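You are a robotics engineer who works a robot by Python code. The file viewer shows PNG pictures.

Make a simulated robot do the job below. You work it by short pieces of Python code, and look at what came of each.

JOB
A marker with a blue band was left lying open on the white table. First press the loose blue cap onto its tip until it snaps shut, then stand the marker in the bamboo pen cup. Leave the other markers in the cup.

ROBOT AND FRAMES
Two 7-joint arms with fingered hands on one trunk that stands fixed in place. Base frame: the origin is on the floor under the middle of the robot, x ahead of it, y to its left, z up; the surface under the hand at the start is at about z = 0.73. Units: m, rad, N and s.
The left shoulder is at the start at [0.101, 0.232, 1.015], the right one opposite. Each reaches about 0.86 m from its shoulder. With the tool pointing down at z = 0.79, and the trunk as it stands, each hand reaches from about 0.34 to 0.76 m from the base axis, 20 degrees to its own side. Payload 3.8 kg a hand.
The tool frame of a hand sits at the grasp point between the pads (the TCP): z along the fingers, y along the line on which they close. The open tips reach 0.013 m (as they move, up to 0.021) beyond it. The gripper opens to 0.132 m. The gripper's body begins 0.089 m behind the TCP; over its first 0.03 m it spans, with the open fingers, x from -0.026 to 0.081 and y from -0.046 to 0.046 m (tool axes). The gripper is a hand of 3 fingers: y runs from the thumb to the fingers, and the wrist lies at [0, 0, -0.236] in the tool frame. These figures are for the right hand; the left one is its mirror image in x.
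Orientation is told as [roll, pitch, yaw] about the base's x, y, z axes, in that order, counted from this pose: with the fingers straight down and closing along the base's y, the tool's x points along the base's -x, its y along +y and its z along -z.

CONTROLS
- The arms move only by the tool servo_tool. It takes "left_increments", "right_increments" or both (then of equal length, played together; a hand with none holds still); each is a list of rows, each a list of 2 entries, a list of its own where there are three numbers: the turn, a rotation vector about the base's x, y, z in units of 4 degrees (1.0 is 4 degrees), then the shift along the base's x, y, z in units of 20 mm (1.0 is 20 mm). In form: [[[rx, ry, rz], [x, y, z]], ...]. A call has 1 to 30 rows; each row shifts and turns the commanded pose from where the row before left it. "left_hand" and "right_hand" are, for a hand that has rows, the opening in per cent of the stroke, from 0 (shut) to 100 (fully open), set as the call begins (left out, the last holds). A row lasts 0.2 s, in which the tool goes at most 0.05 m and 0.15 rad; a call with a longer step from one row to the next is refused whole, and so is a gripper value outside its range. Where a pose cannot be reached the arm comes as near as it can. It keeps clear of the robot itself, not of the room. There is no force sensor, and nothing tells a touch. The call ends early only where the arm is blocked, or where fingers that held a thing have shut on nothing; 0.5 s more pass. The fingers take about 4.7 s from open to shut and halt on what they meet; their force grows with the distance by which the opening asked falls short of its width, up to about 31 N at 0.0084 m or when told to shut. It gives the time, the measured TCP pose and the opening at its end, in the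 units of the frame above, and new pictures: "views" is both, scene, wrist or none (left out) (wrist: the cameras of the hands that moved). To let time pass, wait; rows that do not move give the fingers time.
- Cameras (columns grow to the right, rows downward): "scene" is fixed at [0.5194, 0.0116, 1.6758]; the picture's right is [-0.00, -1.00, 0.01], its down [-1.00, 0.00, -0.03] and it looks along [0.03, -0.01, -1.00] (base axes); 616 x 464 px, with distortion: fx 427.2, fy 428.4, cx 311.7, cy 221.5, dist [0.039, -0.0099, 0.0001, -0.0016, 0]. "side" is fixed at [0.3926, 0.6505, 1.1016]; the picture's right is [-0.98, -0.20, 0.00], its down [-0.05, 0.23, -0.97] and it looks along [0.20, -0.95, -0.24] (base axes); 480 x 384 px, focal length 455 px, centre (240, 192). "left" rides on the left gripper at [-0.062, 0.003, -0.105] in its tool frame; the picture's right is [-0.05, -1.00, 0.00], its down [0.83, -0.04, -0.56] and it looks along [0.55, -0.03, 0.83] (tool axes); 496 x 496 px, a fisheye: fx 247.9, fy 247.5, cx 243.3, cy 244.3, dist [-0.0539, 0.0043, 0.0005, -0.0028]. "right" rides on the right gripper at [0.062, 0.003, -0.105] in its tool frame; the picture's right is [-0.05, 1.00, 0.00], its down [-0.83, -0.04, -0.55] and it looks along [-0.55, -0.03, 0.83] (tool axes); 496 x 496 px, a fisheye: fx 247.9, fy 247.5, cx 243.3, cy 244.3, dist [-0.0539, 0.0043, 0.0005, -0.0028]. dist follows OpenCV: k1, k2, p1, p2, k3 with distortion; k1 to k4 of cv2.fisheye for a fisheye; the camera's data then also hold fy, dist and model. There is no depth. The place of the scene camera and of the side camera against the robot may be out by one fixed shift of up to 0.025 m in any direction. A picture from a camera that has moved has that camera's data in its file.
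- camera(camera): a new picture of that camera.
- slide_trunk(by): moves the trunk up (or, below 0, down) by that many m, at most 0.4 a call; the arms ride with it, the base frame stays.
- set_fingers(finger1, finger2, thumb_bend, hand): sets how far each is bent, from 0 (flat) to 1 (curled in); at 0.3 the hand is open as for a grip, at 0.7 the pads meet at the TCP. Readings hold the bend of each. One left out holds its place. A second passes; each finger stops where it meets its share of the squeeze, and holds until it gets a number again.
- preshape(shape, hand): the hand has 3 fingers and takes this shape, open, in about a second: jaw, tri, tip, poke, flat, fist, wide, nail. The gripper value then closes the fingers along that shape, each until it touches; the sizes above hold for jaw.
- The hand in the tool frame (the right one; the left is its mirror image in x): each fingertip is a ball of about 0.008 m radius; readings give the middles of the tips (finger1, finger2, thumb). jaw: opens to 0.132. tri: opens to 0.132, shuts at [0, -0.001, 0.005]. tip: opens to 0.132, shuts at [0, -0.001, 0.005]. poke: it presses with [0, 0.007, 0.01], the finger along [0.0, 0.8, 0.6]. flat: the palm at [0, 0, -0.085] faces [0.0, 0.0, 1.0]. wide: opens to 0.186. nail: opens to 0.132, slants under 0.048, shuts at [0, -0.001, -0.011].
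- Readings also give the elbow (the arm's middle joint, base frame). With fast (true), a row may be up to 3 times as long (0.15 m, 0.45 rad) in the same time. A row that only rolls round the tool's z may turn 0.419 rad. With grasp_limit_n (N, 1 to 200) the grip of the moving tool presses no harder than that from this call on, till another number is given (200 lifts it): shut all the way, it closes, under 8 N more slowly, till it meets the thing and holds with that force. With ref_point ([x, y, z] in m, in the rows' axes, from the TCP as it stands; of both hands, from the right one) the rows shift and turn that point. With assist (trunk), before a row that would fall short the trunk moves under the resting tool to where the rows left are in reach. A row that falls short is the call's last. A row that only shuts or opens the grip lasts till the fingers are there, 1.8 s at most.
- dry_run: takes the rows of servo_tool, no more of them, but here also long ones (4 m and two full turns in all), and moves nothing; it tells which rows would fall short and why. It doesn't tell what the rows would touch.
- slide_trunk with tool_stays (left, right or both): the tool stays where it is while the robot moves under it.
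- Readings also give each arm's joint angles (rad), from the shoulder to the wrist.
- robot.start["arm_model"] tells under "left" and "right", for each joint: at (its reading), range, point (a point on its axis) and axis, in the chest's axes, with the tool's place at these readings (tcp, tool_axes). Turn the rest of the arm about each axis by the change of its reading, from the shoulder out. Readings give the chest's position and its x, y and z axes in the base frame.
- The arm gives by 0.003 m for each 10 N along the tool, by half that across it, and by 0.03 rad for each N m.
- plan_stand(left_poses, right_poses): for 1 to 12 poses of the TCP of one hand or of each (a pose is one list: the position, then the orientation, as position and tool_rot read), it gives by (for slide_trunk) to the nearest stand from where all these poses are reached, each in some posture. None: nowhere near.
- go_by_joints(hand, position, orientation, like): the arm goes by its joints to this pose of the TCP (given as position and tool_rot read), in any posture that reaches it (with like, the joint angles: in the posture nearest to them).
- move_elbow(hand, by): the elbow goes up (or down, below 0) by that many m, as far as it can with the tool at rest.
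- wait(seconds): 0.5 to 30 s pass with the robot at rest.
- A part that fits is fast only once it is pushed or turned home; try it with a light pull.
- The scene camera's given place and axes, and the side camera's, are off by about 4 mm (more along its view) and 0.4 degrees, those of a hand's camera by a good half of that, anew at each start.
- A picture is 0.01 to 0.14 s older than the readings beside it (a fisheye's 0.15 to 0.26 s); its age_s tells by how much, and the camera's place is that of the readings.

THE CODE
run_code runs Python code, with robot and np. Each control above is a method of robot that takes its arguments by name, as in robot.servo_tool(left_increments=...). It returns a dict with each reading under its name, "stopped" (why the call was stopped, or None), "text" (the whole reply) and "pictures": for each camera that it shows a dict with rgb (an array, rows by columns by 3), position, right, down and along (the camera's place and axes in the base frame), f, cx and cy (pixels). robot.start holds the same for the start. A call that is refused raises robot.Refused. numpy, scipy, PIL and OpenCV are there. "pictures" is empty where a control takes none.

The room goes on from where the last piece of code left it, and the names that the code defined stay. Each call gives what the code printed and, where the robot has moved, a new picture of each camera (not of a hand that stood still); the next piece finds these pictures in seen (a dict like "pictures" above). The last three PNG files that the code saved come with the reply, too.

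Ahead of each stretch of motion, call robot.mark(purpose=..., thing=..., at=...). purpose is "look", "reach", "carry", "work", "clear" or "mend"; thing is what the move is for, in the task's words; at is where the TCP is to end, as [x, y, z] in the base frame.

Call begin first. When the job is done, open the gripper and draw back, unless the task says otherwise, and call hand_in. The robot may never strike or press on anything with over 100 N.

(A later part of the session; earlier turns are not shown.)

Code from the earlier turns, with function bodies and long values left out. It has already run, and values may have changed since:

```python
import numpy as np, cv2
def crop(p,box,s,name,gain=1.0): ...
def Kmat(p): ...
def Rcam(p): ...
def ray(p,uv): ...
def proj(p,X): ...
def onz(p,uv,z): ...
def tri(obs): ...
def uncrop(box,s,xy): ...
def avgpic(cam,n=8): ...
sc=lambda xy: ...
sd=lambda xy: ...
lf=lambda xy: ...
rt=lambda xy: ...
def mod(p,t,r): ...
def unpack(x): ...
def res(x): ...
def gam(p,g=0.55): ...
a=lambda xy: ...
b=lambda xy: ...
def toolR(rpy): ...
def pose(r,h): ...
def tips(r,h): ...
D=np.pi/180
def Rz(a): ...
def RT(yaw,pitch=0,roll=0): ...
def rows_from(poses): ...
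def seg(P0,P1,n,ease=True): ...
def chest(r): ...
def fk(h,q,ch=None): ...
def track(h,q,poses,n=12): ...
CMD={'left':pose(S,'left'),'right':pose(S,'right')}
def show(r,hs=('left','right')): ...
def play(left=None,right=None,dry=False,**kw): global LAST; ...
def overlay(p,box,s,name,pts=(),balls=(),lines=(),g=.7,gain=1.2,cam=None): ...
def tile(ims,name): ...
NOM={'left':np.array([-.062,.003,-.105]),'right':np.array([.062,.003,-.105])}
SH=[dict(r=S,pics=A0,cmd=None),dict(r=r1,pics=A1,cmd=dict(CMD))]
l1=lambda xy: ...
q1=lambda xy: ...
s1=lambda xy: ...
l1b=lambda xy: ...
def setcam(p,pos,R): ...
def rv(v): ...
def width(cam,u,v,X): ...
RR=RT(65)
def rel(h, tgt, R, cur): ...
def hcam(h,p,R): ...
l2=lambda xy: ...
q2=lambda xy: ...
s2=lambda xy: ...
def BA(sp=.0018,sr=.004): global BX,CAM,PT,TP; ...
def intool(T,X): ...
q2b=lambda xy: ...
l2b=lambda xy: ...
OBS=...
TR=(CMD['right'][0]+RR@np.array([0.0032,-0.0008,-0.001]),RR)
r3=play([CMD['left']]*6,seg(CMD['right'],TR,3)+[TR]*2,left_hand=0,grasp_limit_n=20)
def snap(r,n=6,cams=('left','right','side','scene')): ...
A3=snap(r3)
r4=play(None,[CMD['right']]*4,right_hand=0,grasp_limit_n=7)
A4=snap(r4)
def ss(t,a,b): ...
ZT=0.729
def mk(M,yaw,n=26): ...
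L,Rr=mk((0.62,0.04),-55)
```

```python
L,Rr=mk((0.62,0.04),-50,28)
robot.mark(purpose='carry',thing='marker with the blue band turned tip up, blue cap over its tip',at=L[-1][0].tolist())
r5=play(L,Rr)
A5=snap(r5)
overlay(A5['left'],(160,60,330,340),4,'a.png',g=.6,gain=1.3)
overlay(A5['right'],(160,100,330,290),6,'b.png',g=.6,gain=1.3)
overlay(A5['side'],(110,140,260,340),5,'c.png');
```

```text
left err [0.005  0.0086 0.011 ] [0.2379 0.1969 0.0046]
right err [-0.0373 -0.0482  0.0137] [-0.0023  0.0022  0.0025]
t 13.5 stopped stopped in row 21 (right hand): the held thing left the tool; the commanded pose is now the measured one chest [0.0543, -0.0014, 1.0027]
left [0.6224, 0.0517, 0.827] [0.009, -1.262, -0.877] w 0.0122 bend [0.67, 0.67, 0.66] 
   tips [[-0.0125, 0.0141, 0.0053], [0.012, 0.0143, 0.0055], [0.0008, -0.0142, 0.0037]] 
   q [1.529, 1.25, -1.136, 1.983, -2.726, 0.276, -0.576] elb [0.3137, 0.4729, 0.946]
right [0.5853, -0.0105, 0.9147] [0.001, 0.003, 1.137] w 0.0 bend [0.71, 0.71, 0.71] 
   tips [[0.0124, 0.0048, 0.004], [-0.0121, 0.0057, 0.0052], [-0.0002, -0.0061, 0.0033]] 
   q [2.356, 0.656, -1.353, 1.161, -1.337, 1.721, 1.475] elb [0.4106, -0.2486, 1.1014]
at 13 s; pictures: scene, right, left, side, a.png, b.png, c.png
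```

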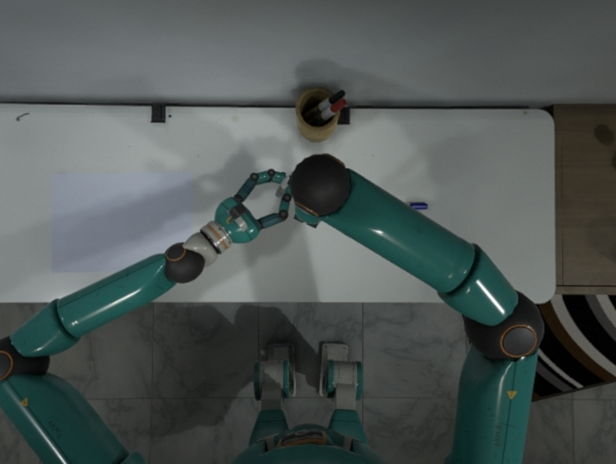

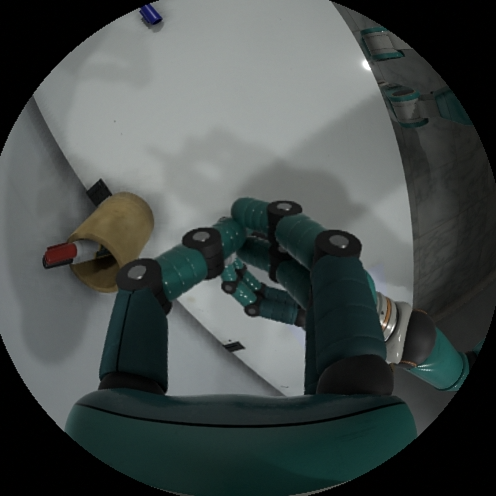

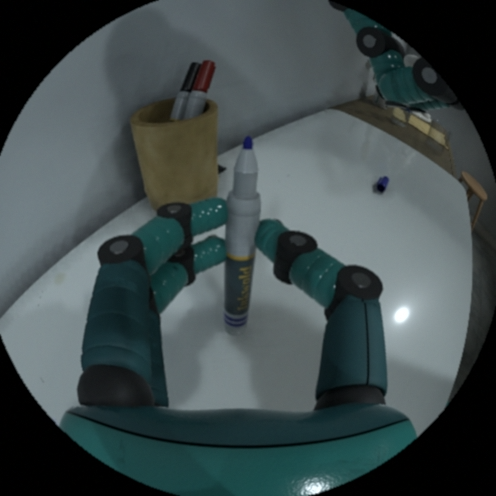

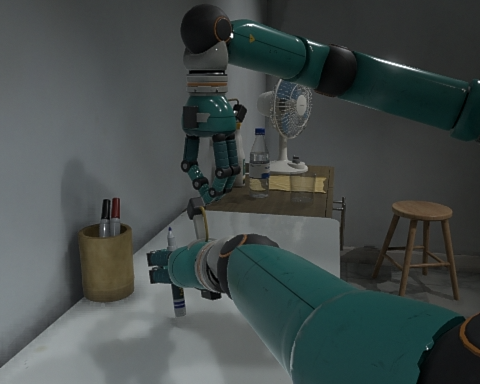

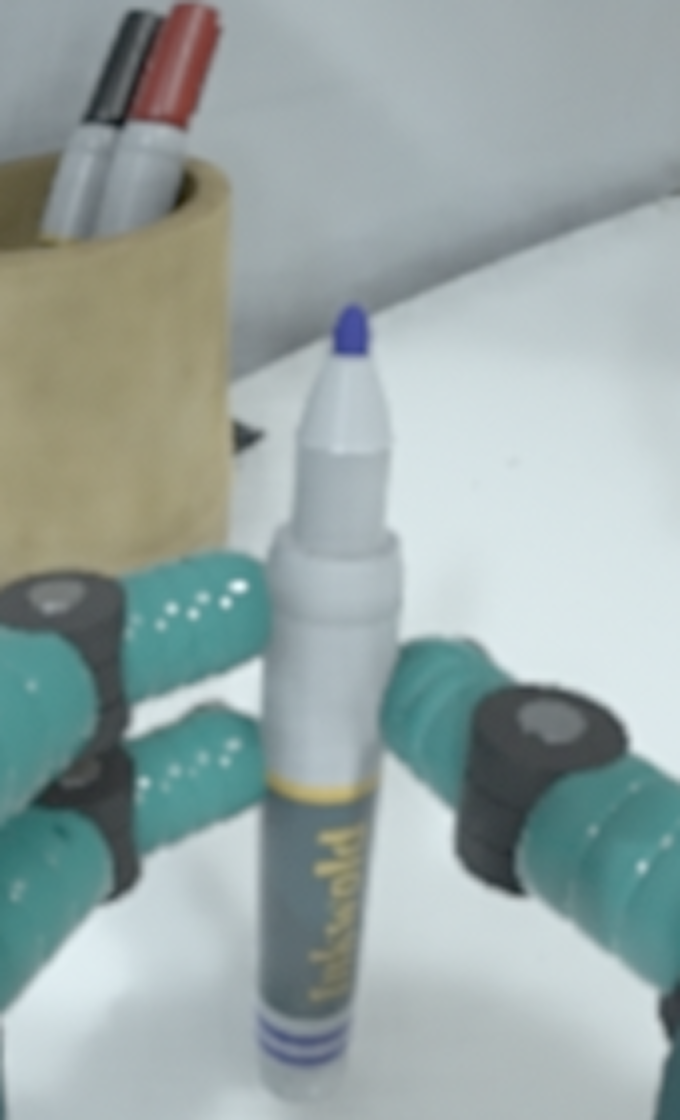

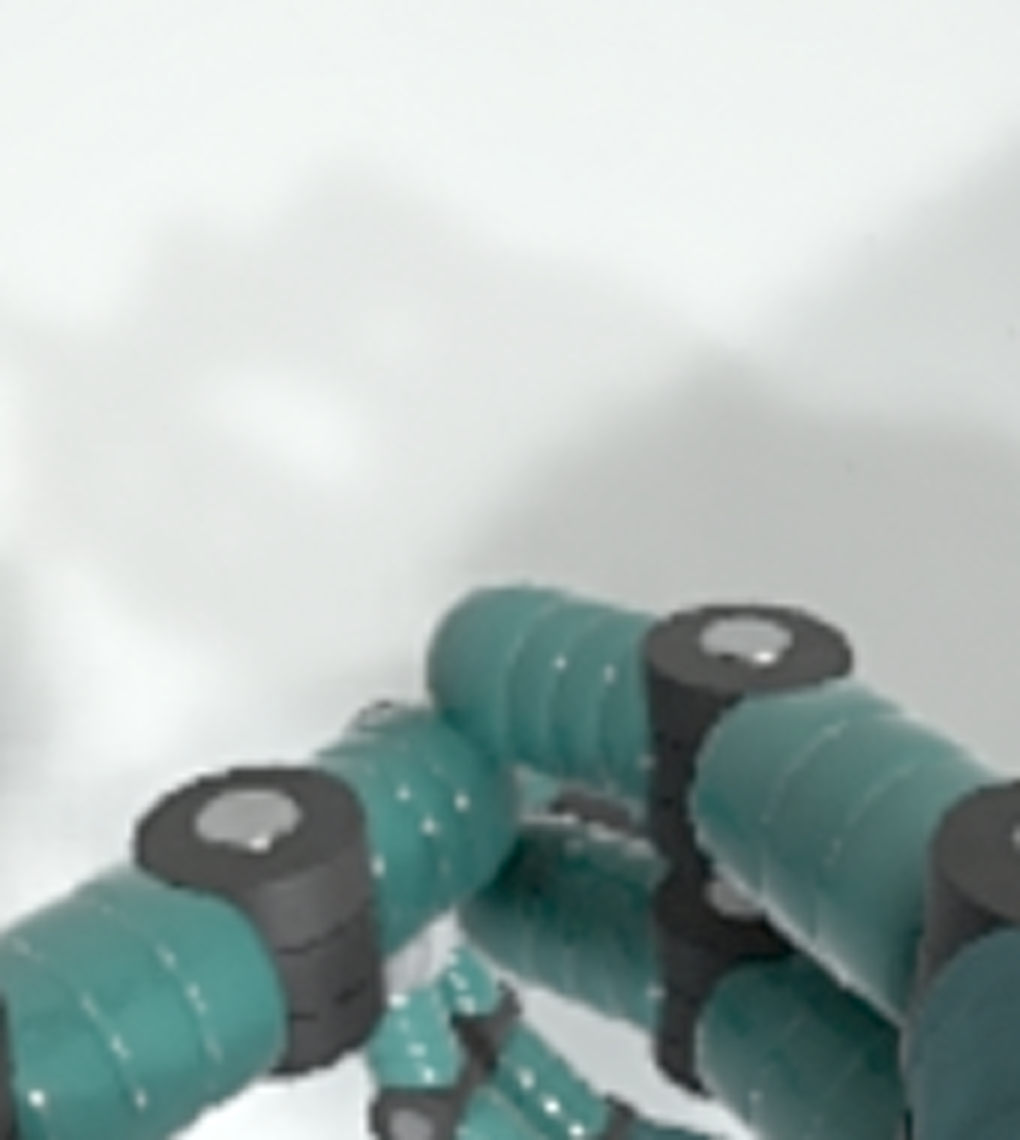

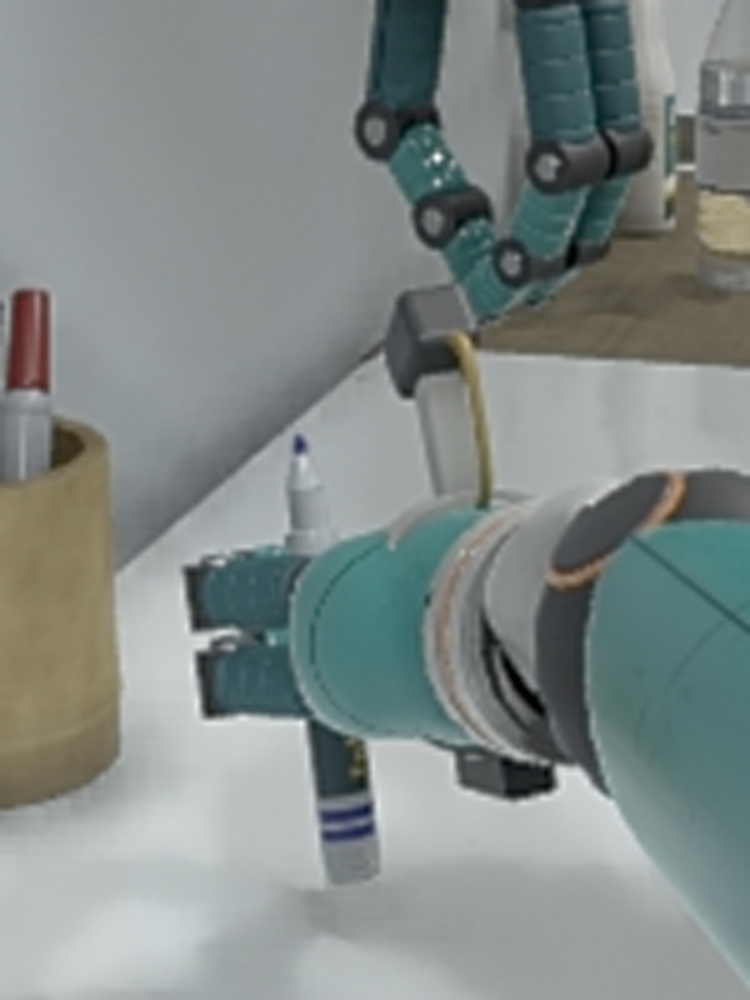

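```python
CMD={h:pose(r5,h) for h in NOM}
A5=snap(r5,12)
overlay(A5['scene'],(398,190,440,222),22,'a.png',g=.6,gain=1.3)
overlay(A5['left'],(362,165,402,205),20,'b.png',g=.6,gain=1.3)
overlay(A5['right'],(125,0,180,45),18,'c.png',g=.6,gain=1.3);
print(r5['text'])
```

```text
time_s: 13.5
left_position: [0.6224, 0.0517, 0.827]
left_tool_rot: [0.009, -1.262, -0.877]
left_grip_width: 0.0122
left_shape: jaw
left_bend: [0.67, 0.67, 0.66]
left_fingertips: [[-0.0125, 0.0141, 0.0053], [0.012, 0.0143, 0.0055], [0.0008, -0.0142, 0.0037]]
left_joint angles: [1.529, 1.25, -1.136, 1.983, -2.726, 0.276, -0.576]
left_elbow: [0.3137, 0.4729, 0.946]
right_position: [0.5853, -0.0105, 0.9147]
right_tool_rot: [0.001, 0.003, 1.137]
right_grip_width: 0.0
right_shape: jaw
right_bend: [0.71, 0.71, 0.71]
right_fingertips: [[0.0124, 0.0048, 0.004], [-0.0121, 0.0057, 0.0052], [-0.0002, -0.0061, 0.0033]]
right_joint angles: [2.356, 0.656, -1.353, 1.161, -1.337, 1.721, 1.475]
right_elbow: [0.4106, -0.2486, 1.1014]
left joints allow a turn about the tool's z of: [2.618, -5.585]
right joints allow a turn about the tool's z of: [1.571, -4.363]
trunk travel left (down, up): [-0.302, 0.18]
chest position: [0.0543, -0.0014, 1.0027]
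chest axes: [[0.8442, 0.0002, -0.536], [-0.0001, 1.0, 0.0002], [0.536, -0.0002, 0.8442]]
stopped in row 21 (right hand): the held thing left the tool; the commanded pose is now the measured one
at 13 s; pictures: a.png, b.png, c.png
```

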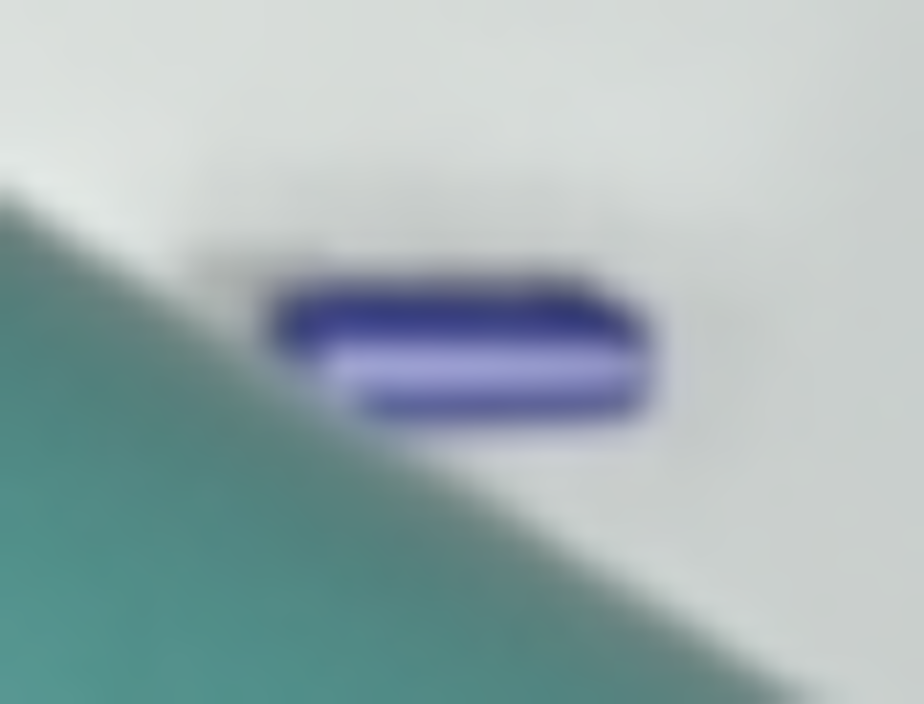

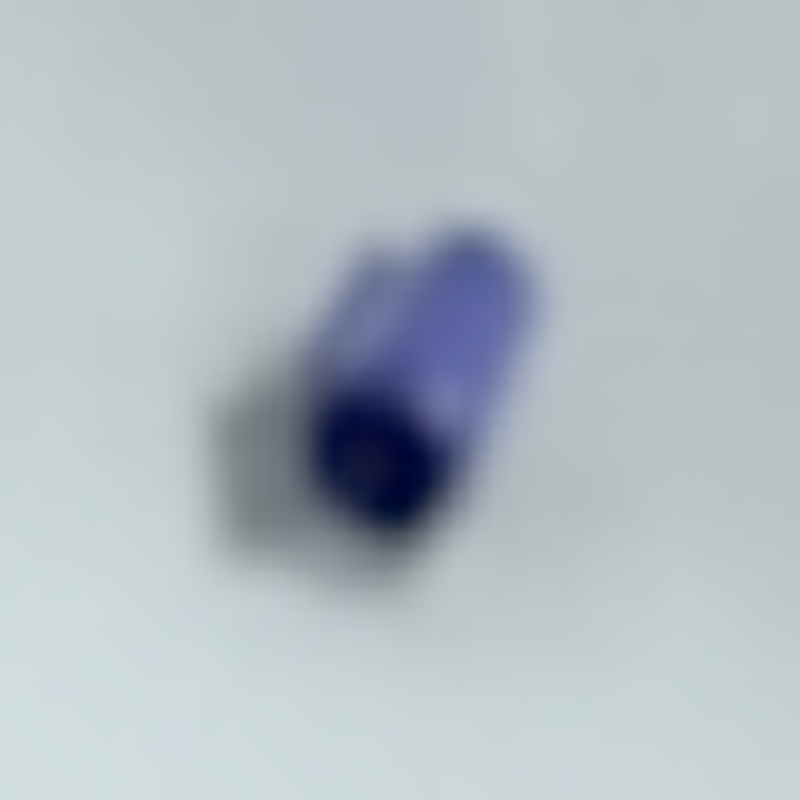

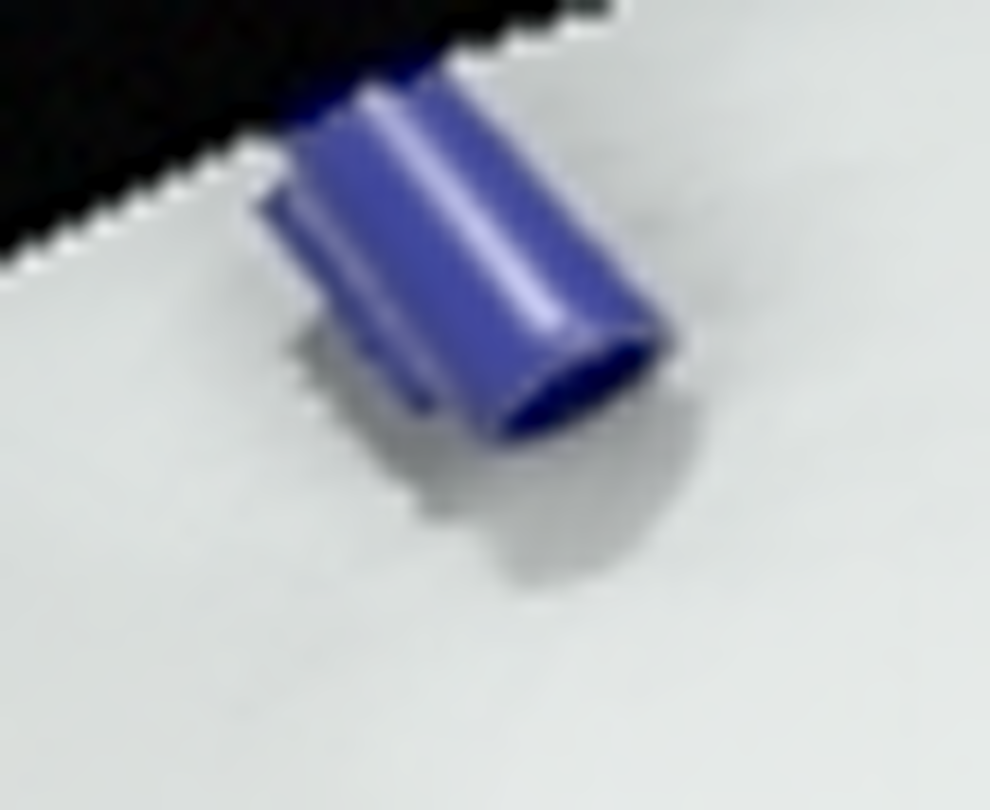

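```python
SC=CAM[2,'scene'];SD=CAM[2,'side']
def tpose(r,A,h):
    p,R=pose(r,h); return ((p+A[h]['position']-R@NOM[h])/2,R)
cl=hcam('left',*tpose(r5,A5,'left'));cr=hcam('right',*tpose(r5,A5,'right'))
um=[(SC,uncrop((398,190),22,(272,352))),(cl,uncrop((362,165),20,(385,460))),(cr,uncrop((125,0),18,(578,386)))]
print(tri(um),[onz(c,u,ZT+.0072) for c,u in um])
print(onz(SC,uncrop((398,190),22,(652,364)),ZT+.006),onz(cl,uncrop((362,165),20,(477,285)),ZT+.006))
capc=np.array([0.584,-0.238,ZT+0.0066])
pre=[CMD['right'],(capc+[0,0,0.04],RT(88)),(capc+[0,0,-0.01],RT(88)),(capc+[0,0,0.04],RT(88))]
for yaw in [40,50,60,70]:
    Rp=pre+[([0.59,-0.2,0.83],RT(160,15)),([0.60,-0.12,0.88],RT(180+yaw,50)),([0.62,0.04,0.90],RT(180+yaw,90)),([0.62,0.04,0.84],RT(180+yaw,90))]
    print(yaw,RT(180+yaw,90).T.round(2).tolist(),robot.dry_run(right_increments=rows_from(Rp))['text'].split('\n')[0])
for o in track('right',r5['right_joint angles'],Rp,5): print(o)
```

```text
(array([ 0.5849, -0.2181,  0.7404]), [array([1. , 1.4]), array([-0.6, -1.1]), array([0. , 2.1])]) [array([ 0.5882, -0.217 ,  0.7362]), array([ 0.5835, -0.2236,  0.7362]), array([ 0.5839, -0.2235,  0.7362])]
[ 0.5873 -0.2548  0.735 ] [ 0.584  -0.2614  0.735 ]
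40 [[0.0, 0.0, 1.0], [0.64, -0.77, 0.0], [0.77, 0.64, -0.0]] every row is in reach
50 [[0.0, 0.0, 1.0], [0.77, -0.64, 0.0], [0.64, 0.77, -0.0]] every row is in reach
60 [[0.0, 0.0, 1.0], [0.87, -0.5, 0.0], [0.5, 0.87, -0.0]] every row is in reach
70 [[0.0, 0.0, 1.0], [0.94, -0.34, -0.0], [0.34, 0.94, -0.0]] every row is in reach
(array([ 2.01,  1.2 , -1.39,  1.56, -1.46,  1.48,  0.84]), array([ 0.36, -0.43,  1.04]), 0.0)
(array([ 1.93,  1.17, -1.42,  1.55, -1.51,  1.38,  0.84]), array([ 0.36, -0.43,  1.02]), 0.0)
(array([ 2.01,  1.2 , -1.39,  1.56, -1.46,  1.48,  0.84]), array([ 0.36, -0.43,  1.04]), 0.0)
(array([ 2.13,  1.2 , -1.4 ,  1.78, -1.66,  1.49, -0.16]), array([ 0.36, -0.42,  1.07]), 0.0)
(array([ 1.74,  1.37, -1.02,  1.76, -1.1 ,  0.85, -2.14]), array([ 0.31, -0.48,  1.01]), 0.01)
(array([ 1.39,  0.89, -0.75,  1.69, -0.93,  0.33, -2.61]), array([ 0.34, -0.4 ,  0.86]), 0.01)
(array([ 1.26,  0.78, -0.67,  1.61, -0.92,  0.4 , -2.79]), array([ 0.32, -0.39,  0.82]), 0.0)
at 13 s; pictures: scene, side
```

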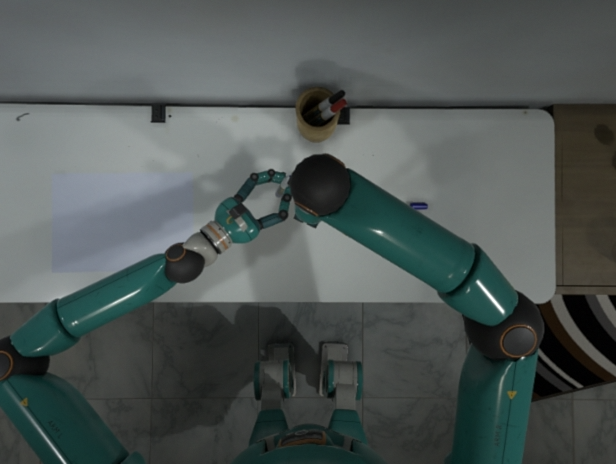

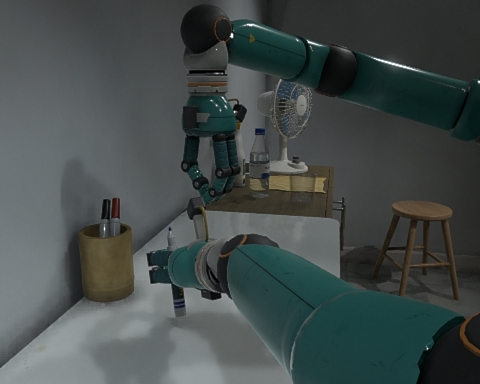

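```python
capc=np.array([0.5865,-0.2365,ZT+0.0066])
robot.mark(purpose='mend',thing='loose blue cap that fell on the table',at=[0.5865,-0.2365,0.73])
rp=robot.preshape(shape='nail',hand='right'); show(rp,['right'])
TL=(L[-1][0],L[-1][1])
n=15
r6=play(seg(CMD['left'],TL,8)+[TL]*(n-8),seg(CMD['right'],([0.5865,-0.2365,ZT+0.034],RT(88.5)),n),right_hand=22)
A6=snap(r6)
overlay(A6['right'],(150,150,340,330),5,'a.png',g=.6,gain=1.3)
overlay(A6['left'],(330,130,460,270),7,'b.png',g=.6,gain=1.3)
overlay(A6['side'],(130,170,290,340),6,'c.png');
```

```text
t 14.4 stopped None chest [0.0543, -0.0012, 1.0027]
right [0.5854, -0.0106, 0.9147] [0.001, 0.003, 1.137] w 0.1317 bend [0.32, 0.33, 0.32] 
   tips [[0.0119, 0.07, 0.007], [-0.012, 0.0677, 0.0084], [0.0005, -0.0714, 0.005]] 
   q [2.356, 0.656, -1.353, 1.161, -1.337, 1.719, 1.477] elb [0.4099, -0.2469, 1.0993]
left err [-0.0008  0.0013 -0.0009] [-0.001   0.0026 -0.0003]
right err [ 0.0007  0.001  -0.0008] [-0.0039  0.0021  0.0004]
t 17.9 stopped None chest [0.0543, -0.0011, 1.0029]
left [0.6166, 0.0444, 0.8151] [-1.243, -1.568, 0.37] w 0.0122 bend [0.67, 0.67, 0.66] 
   tips [[-0.0125, 0.0141, 0.0053], [0.012, 0.0143, 0.0055], [0.0008, -0.0142, 0.0037]] 
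   q [1.037, 0.955, -0.661, 1.887, -2.88, 0.08, -0.841] elb [0.2657, 0.4477, 0.8144]
right [0.5872, -0.2355, 0.7622] [0.002, 0.004, 1.545] w 0.0306 bend [0.66, 0.66, 0.5] 
   tips [[0.0111, 0.023, -0.0101], [-0.0117, 0.0227, -0.011], [-0.0004, -0.0243, -0.0128]] 
   q [1.967, 1.183, -1.37, 1.543, -1.494, 1.471, 0.829] elb [0.3609, -0.4277, 1.0262]
at 18 s; pictures: scene, right, left, side, a.png, b.png, c.png
```

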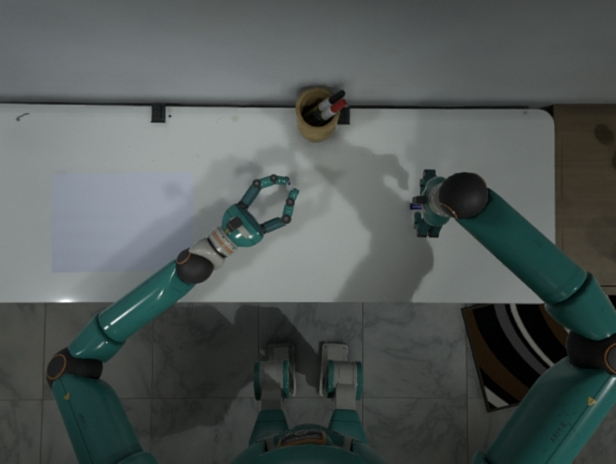

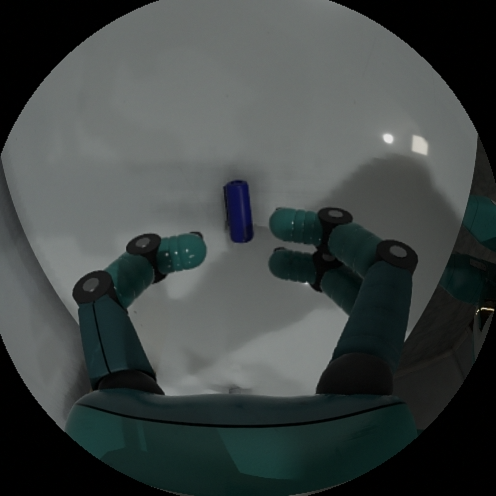

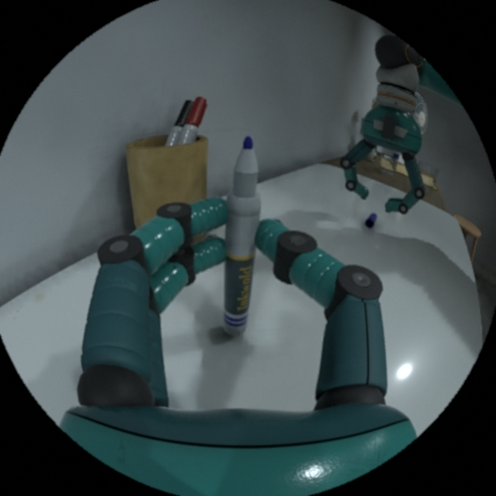

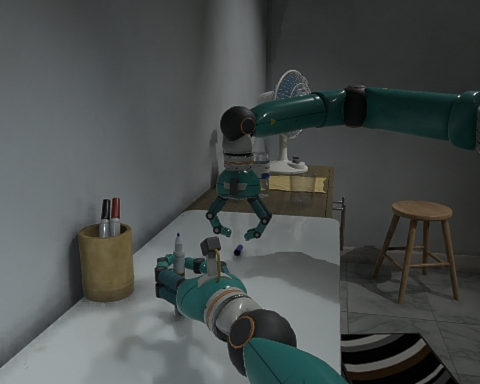

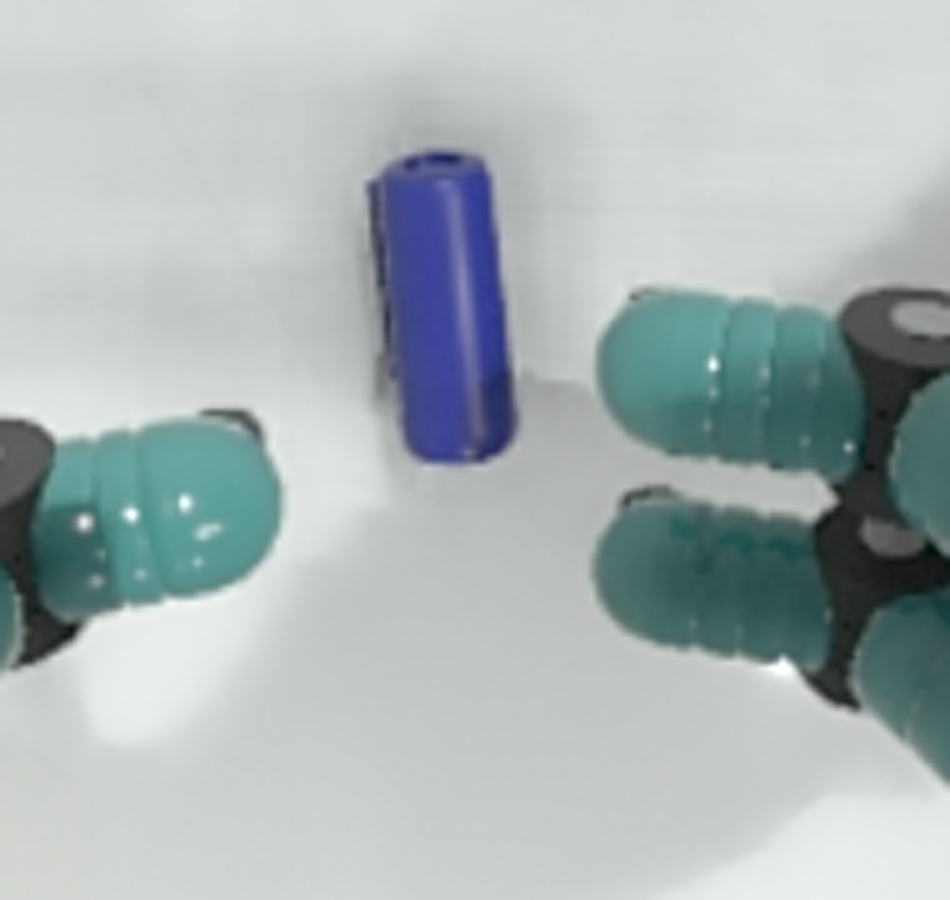

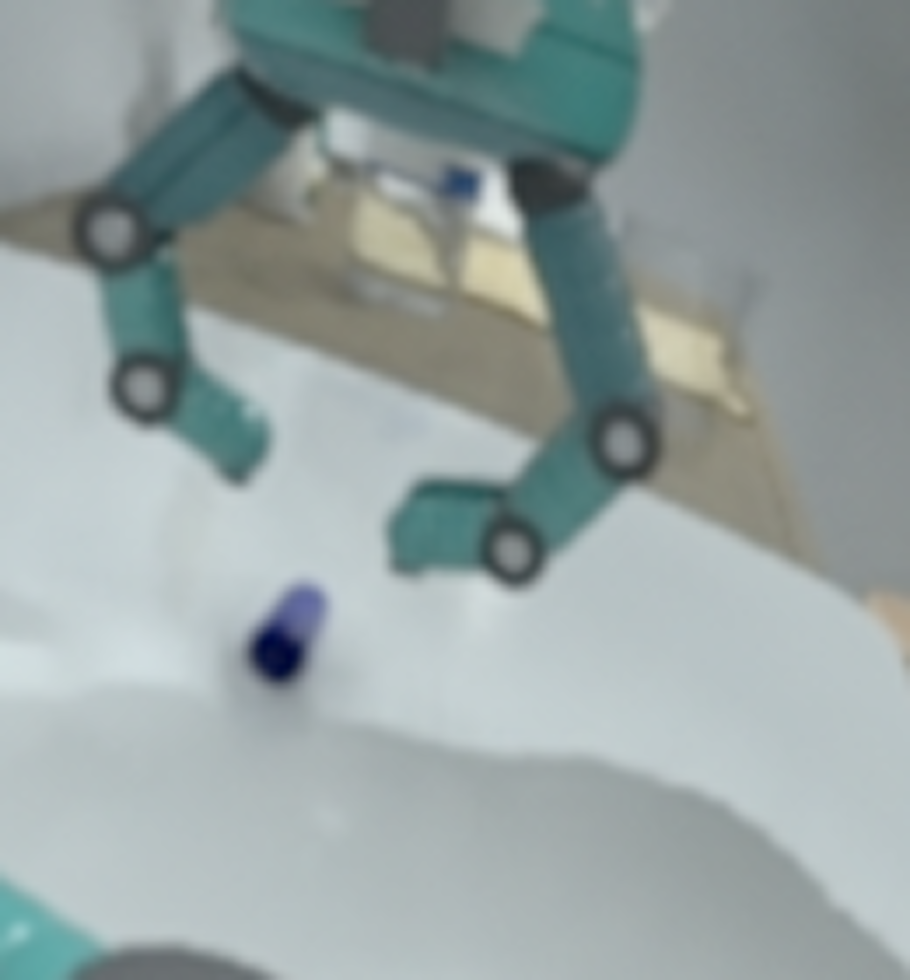

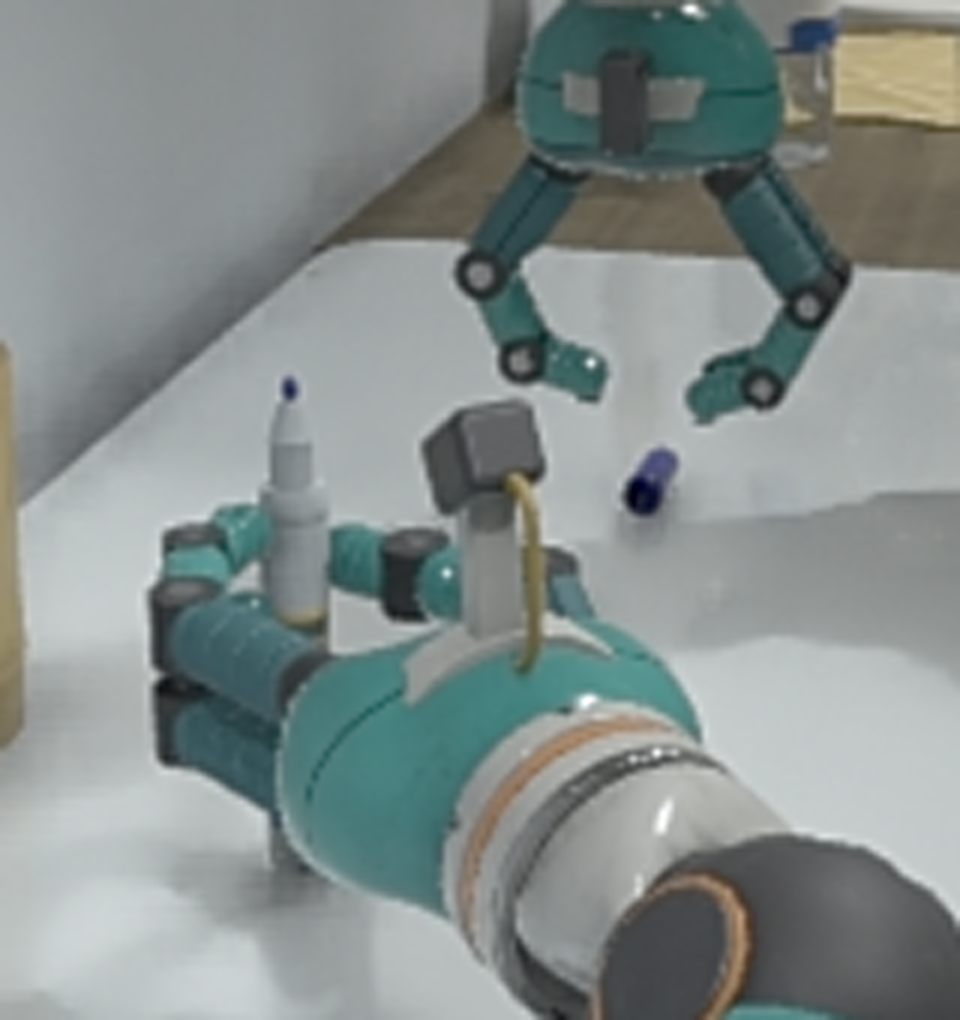

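```python
SH.append(dict(r=r6,pics=A6,cmd=dict(CMD)))
q6=lambda xy:uncrop((150,150),5,xy); l6=lambda xy:uncrop((330,130),7,xy); s6=lambda xy:uncrop((130,170),6,xy)
OBS+=[(3,'right','m2',q6((461,436)),.9),(3,'right','t2',q6((436,166)),.6),(3,'left','m2',l6((279,655)),.6),(3,'left','t2',l6((306,606)),.7),(3,'side','m2',s6((643,495)),.6),(3,'side','t2',s6((661,464)),.7),
(3,'right',('right',0),q6((680,373)),1.2),(3,'right',('right',1),q6((667,572)),1.2),(3,'right',('right',2),q6((197,505)),1.2),
(3,'side',('right',2),s6((585,373)),.8),(3,'side',('right',1),s6((707,400)),.8),(3,'left',('right',2),l6((234,438)),.8),(3,'left',('right',1),l6((421,536)),.8)]
BA()
m,t=intool(TP[3,'right'],PT['m2']),intool(TP[3,'right'],PT['t2']);print(m,t,np.linalg.norm(m-t),np.degrees(np.arctan2(*(t-m)[[1,0]])))
overlay(A6['scene'],(398,190,440,222),22,'a.png',g=.6,gain=1.3,pts=[PT['m2'],PT['t2']],cam=CAM[3,'scene']);
```

```text
cost 66.07630440844186 100
[[ 0.0057 -0.0061 -0.0149]
 [ 0.0008 -0.0007 -0.0001]
 [-0.0015 -0.0014  0.0038]
 [-0.0004  0.0003 -0.0009]
 [ 0.004  -0.0015  0.0021]
 [-0.0041 -0.0006  0.0004]
 [ 0.0013  0.0029  0.0003]
 [ 0.0052  0.0034 -0.0039]
 [ 0.     -0.0027  0.0023]
 [ 0.0004  0.0004 -0.0001]
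 [ 0.0008 -0.     -0.    ]]
band [0.5957 0.0642 0.7395] [0.0009 0.001  0.0012]
capb [ 0.5609 -0.0397  0.7287] [0.0009 0.001  0.0011]
capt [ 0.561  -0.0393  0.7638] [0.0008 0.0009 0.0011]
cone [0.675  0.1235 0.7391] [0.001  0.0011 0.0019]
end [0.5822 0.0545 0.7367] [0.0009 0.0011 0.0013]
m2 [ 0.5878 -0.2183  0.7361] [0.0012 0.0018 0.0014]
nib [0.6875 0.1328 0.7381] [0.001  0.0011 0.0017]
ring [0.6393 0.097  0.7389] [0.0009 0.001  0.0013]
sh [0.6653 0.1162 0.7401] [0.001  0.0011 0.0016]
t2 [ 0.588  -0.2543  0.7347] [0.0012 0.0018 0.0016]
tip [0.6852 0.131  0.7381] [0.001  0.001  0.0013]
[[ 0.0007  0.0001  0.0006  0.0002 -0.0014  0.0019]
 [-0.0004 -0.     -0.0004 -0.0008  0.0008  0.0006]
 [-0.0031  0.0006  0.003  -0.0051  0.0012 -0.007 ]
 [ 0.0004 -0.0025  0.0012  0.0016 -0.     -0.0059]
 [ 0.0011  0.0006 -0.0022  0.0003  0.0013  0.003 ]
 [ 0.0002  0.0006 -0.001  -0.0002 -0.0008  0.0026]
 [ 0.0003 -0.0002  0.0004 -0.0004  0.      0.    ]
 [ 0.0006  0.0008 -0.0015 -0.0001 -0.0005  0.0005]]
left [0.617  0.0442 0.8157]
right [ 0.5885 -0.2349  0.761 ]
  big (1, 'left', 'capt') [0.0186 1.148 ]
  big (1, 'side', ('left', 1)) [ 1.8084 -1.0053]
  big (1, 'left', ('right', 1)) [-0.7256 -1.8282]
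  big (0, 'right', ('right', 1)) [0.0145 2.7175]
  big (2, 'right', ('right', 0)) [ 2.2481 -2.2283]
  big (2, 'left', ('right', 1)) [-1.0506  1.7109]
[-0.0166  0.001   0.0248] [ 0.0193 -0.      0.0264] 0.03595414674411139 -1.6581206873316972
at 18 s; pictures: a.png
```

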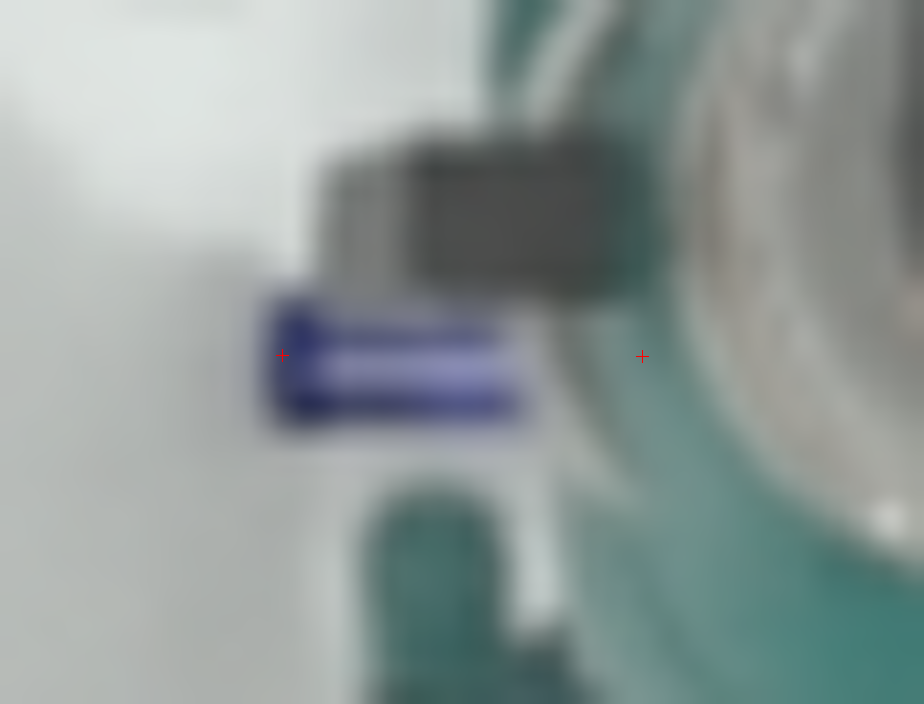

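```python
TR=(CMD['right'][0]+TP[3,'right'][1]@np.array([0.0016,0.0005,0.0355]),RT(90.3))
robot.mark(purpose='mend',thing='loose blue cap that fell on the table',at=TR[0].tolist())
r7=play(None,seg(CMD['right'],TR,6))
A7=snap(r7)
HR=hcam('right',np.zeros(3),np.eye(3));HL=hcam('left',np.zeros(3),np.eye(3))
overlay(A7['right'],(160,180,320,320),6,'a.png',g=.6,gain=1.3,pts=[[.0178,0,-.0088],[-.0178,0,-.01]],cam=HR)
overlay(A7['left'],(330,170,430,260),9,'b.png',g=.6,gain=1.3)
overlay(A7['side'],(200,210,280,275),12,'c.png');
```

```text
right err [ 0.0015  0.0015 -0.0003] [-0.003  0.004 -0.001]
t 19.5 stopped None chest [0.0541, -0.0012, 1.0036]
left [0.6165, 0.0444, 0.815] [-1.241, -1.568, 0.368] w 0.0123 bend [0.67, 0.67, 0.66] 
   tips [[-0.0125, 0.0141, 0.0053], [0.012, 0.0143, 0.0055], [0.0008, -0.0142, 0.0037]] 
   q [1.035, 0.953, -0.661, 1.885, -2.88, 0.079, -0.843] elb [0.2657, 0.4477, 0.8144]
right [0.5874, -0.2367, 0.7272] [0.004, 0.003, 1.575] w 0.0306 bend [0.66, 0.66, 0.5] 
   tips [[0.0117, 0.0233, -0.0106], [-0.0117, 0.0227, -0.011], [-0.0004, -0.0243, -0.0128]] 
   q [1.923, 1.166, -1.41, 1.536, -1.517, 1.396, 0.798] elb [0.3641, -0.4243, 1.0151]
at 19 s; pictures: scene, right, side, a.png, b.png, c.png
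```

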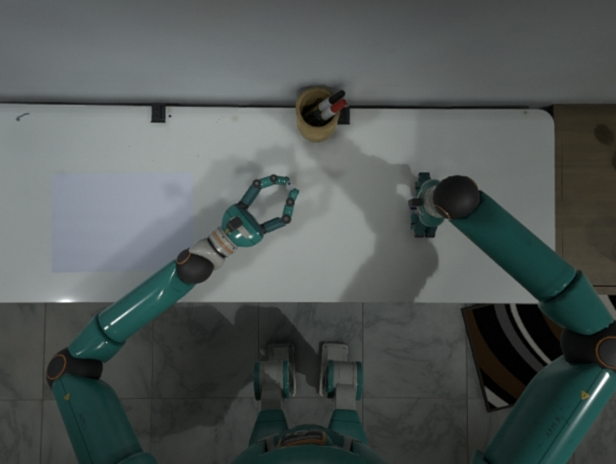

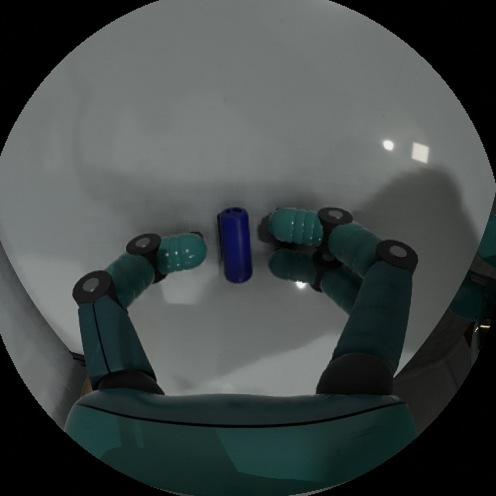

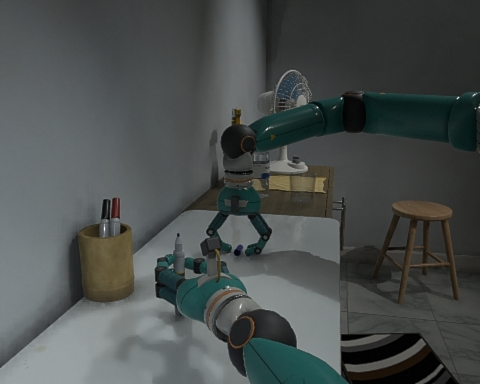

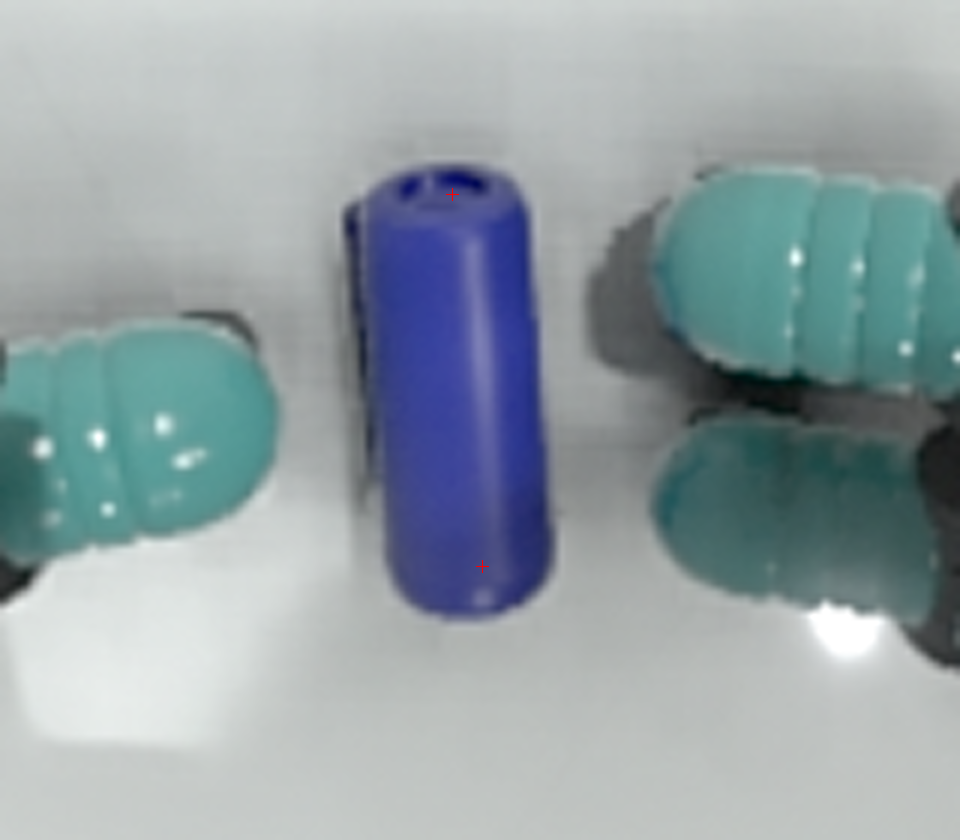

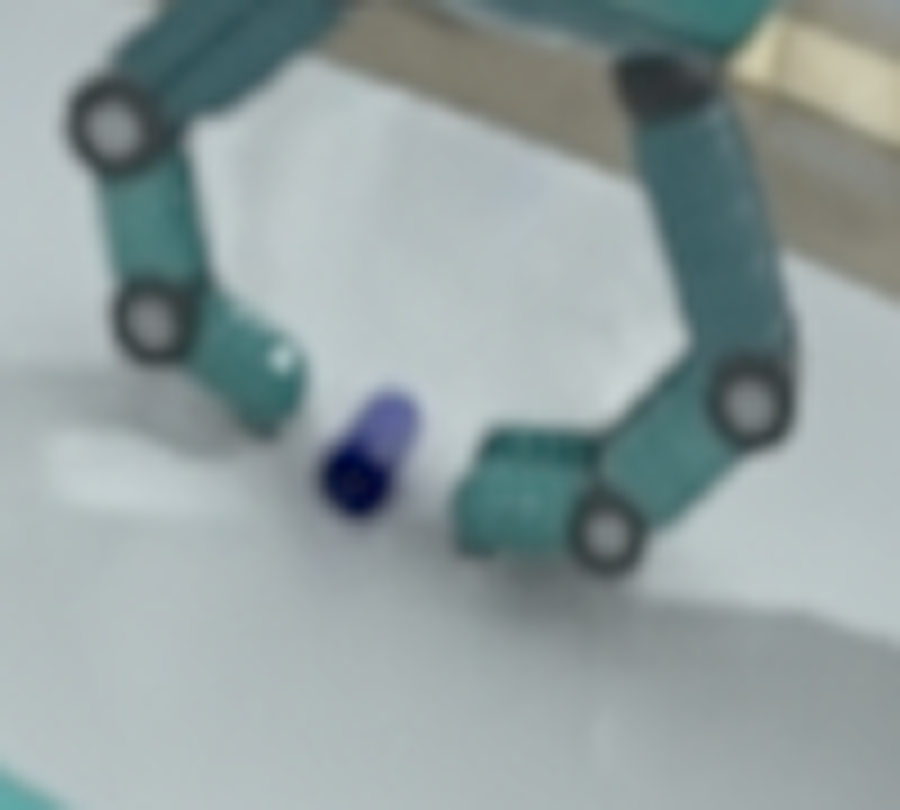

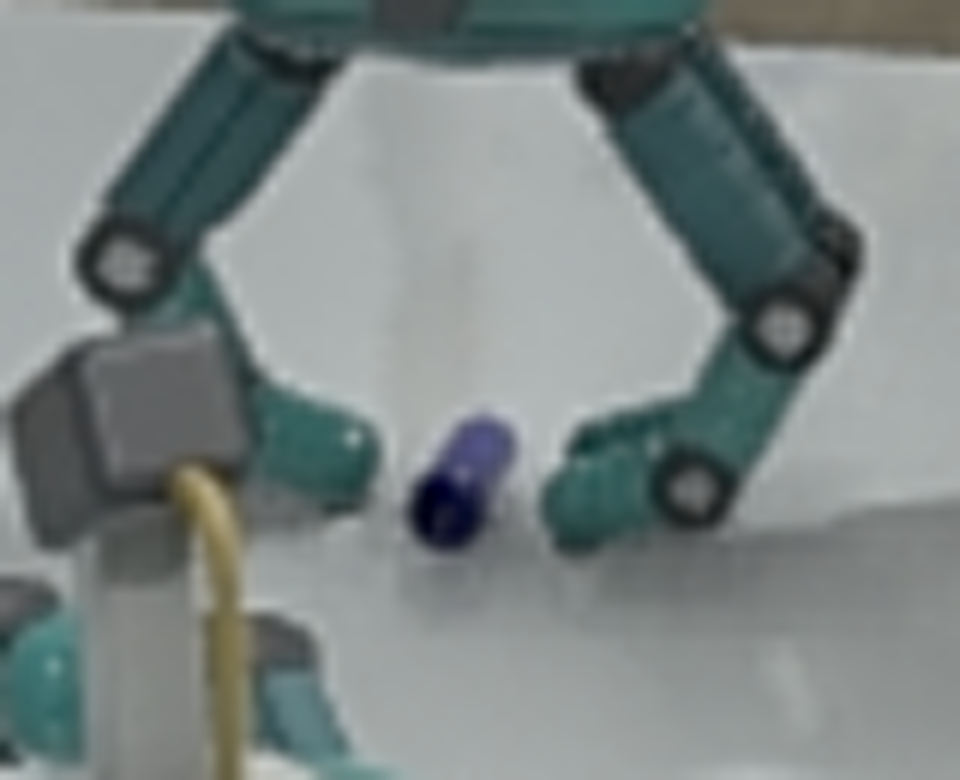

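```python
TR=(CMD['right'][0]+np.array([0,0,-0.0012]),CMD['right'][1])
r8=play(None,[CMD['right'],TR,TR,TR,TR],right_hand=0,grasp_limit_n=5)
A8=snap(r8)
overlay(A8['right'],(160,180,320,320),6,'a.png',g=.6,gain=1.3,pts=[[.0178,0,-.0088],[-.0178,0,-.01]],cam=HR)
overlay(A8['left'],(330,170,430,260),9,'b.png',g=.6,gain=1.3)
overlay(A8['side'],(200,210,280,275),12,'c.png');
```

```text
right err [0.0017 0.0018 0.0007] [-0.001 -0.001  0.001]
t 20.7 stopped None chest [0.0539, -0.0011, 1.0036]
left [0.6164, 0.0444, 0.8151] [-1.291, -1.567, 0.418] w 0.0123 bend [0.67, 0.67, 0.66] 
   tips [[-0.0125, 0.0141, 0.0053], [0.012, 0.0143, 0.0055], [0.0008, -0.0142, 0.0037]] 
   q [1.035, 0.953, -0.661, 1.885, -2.88, 0.079, -0.843] elb [0.2657, 0.4477, 0.8144]
right [0.5876, -0.2364, 0.727] [-0.001, 0.001, 1.577] w 0.0107 bend [0.73, 0.73, 0.55] 
   tips [[0.0122, 0.0116, -0.0115], [-0.0119, 0.0114, -0.0102], [0.0, -0.0167, -0.0116]] 
   q [1.922, 1.166, -1.41, 1.536, -1.518, 1.395, 0.799] elb [0.3639, -0.4273, 1.0119]
at 21 s; pictures: scene, right, left, side, a.png, b.png, c.png
```

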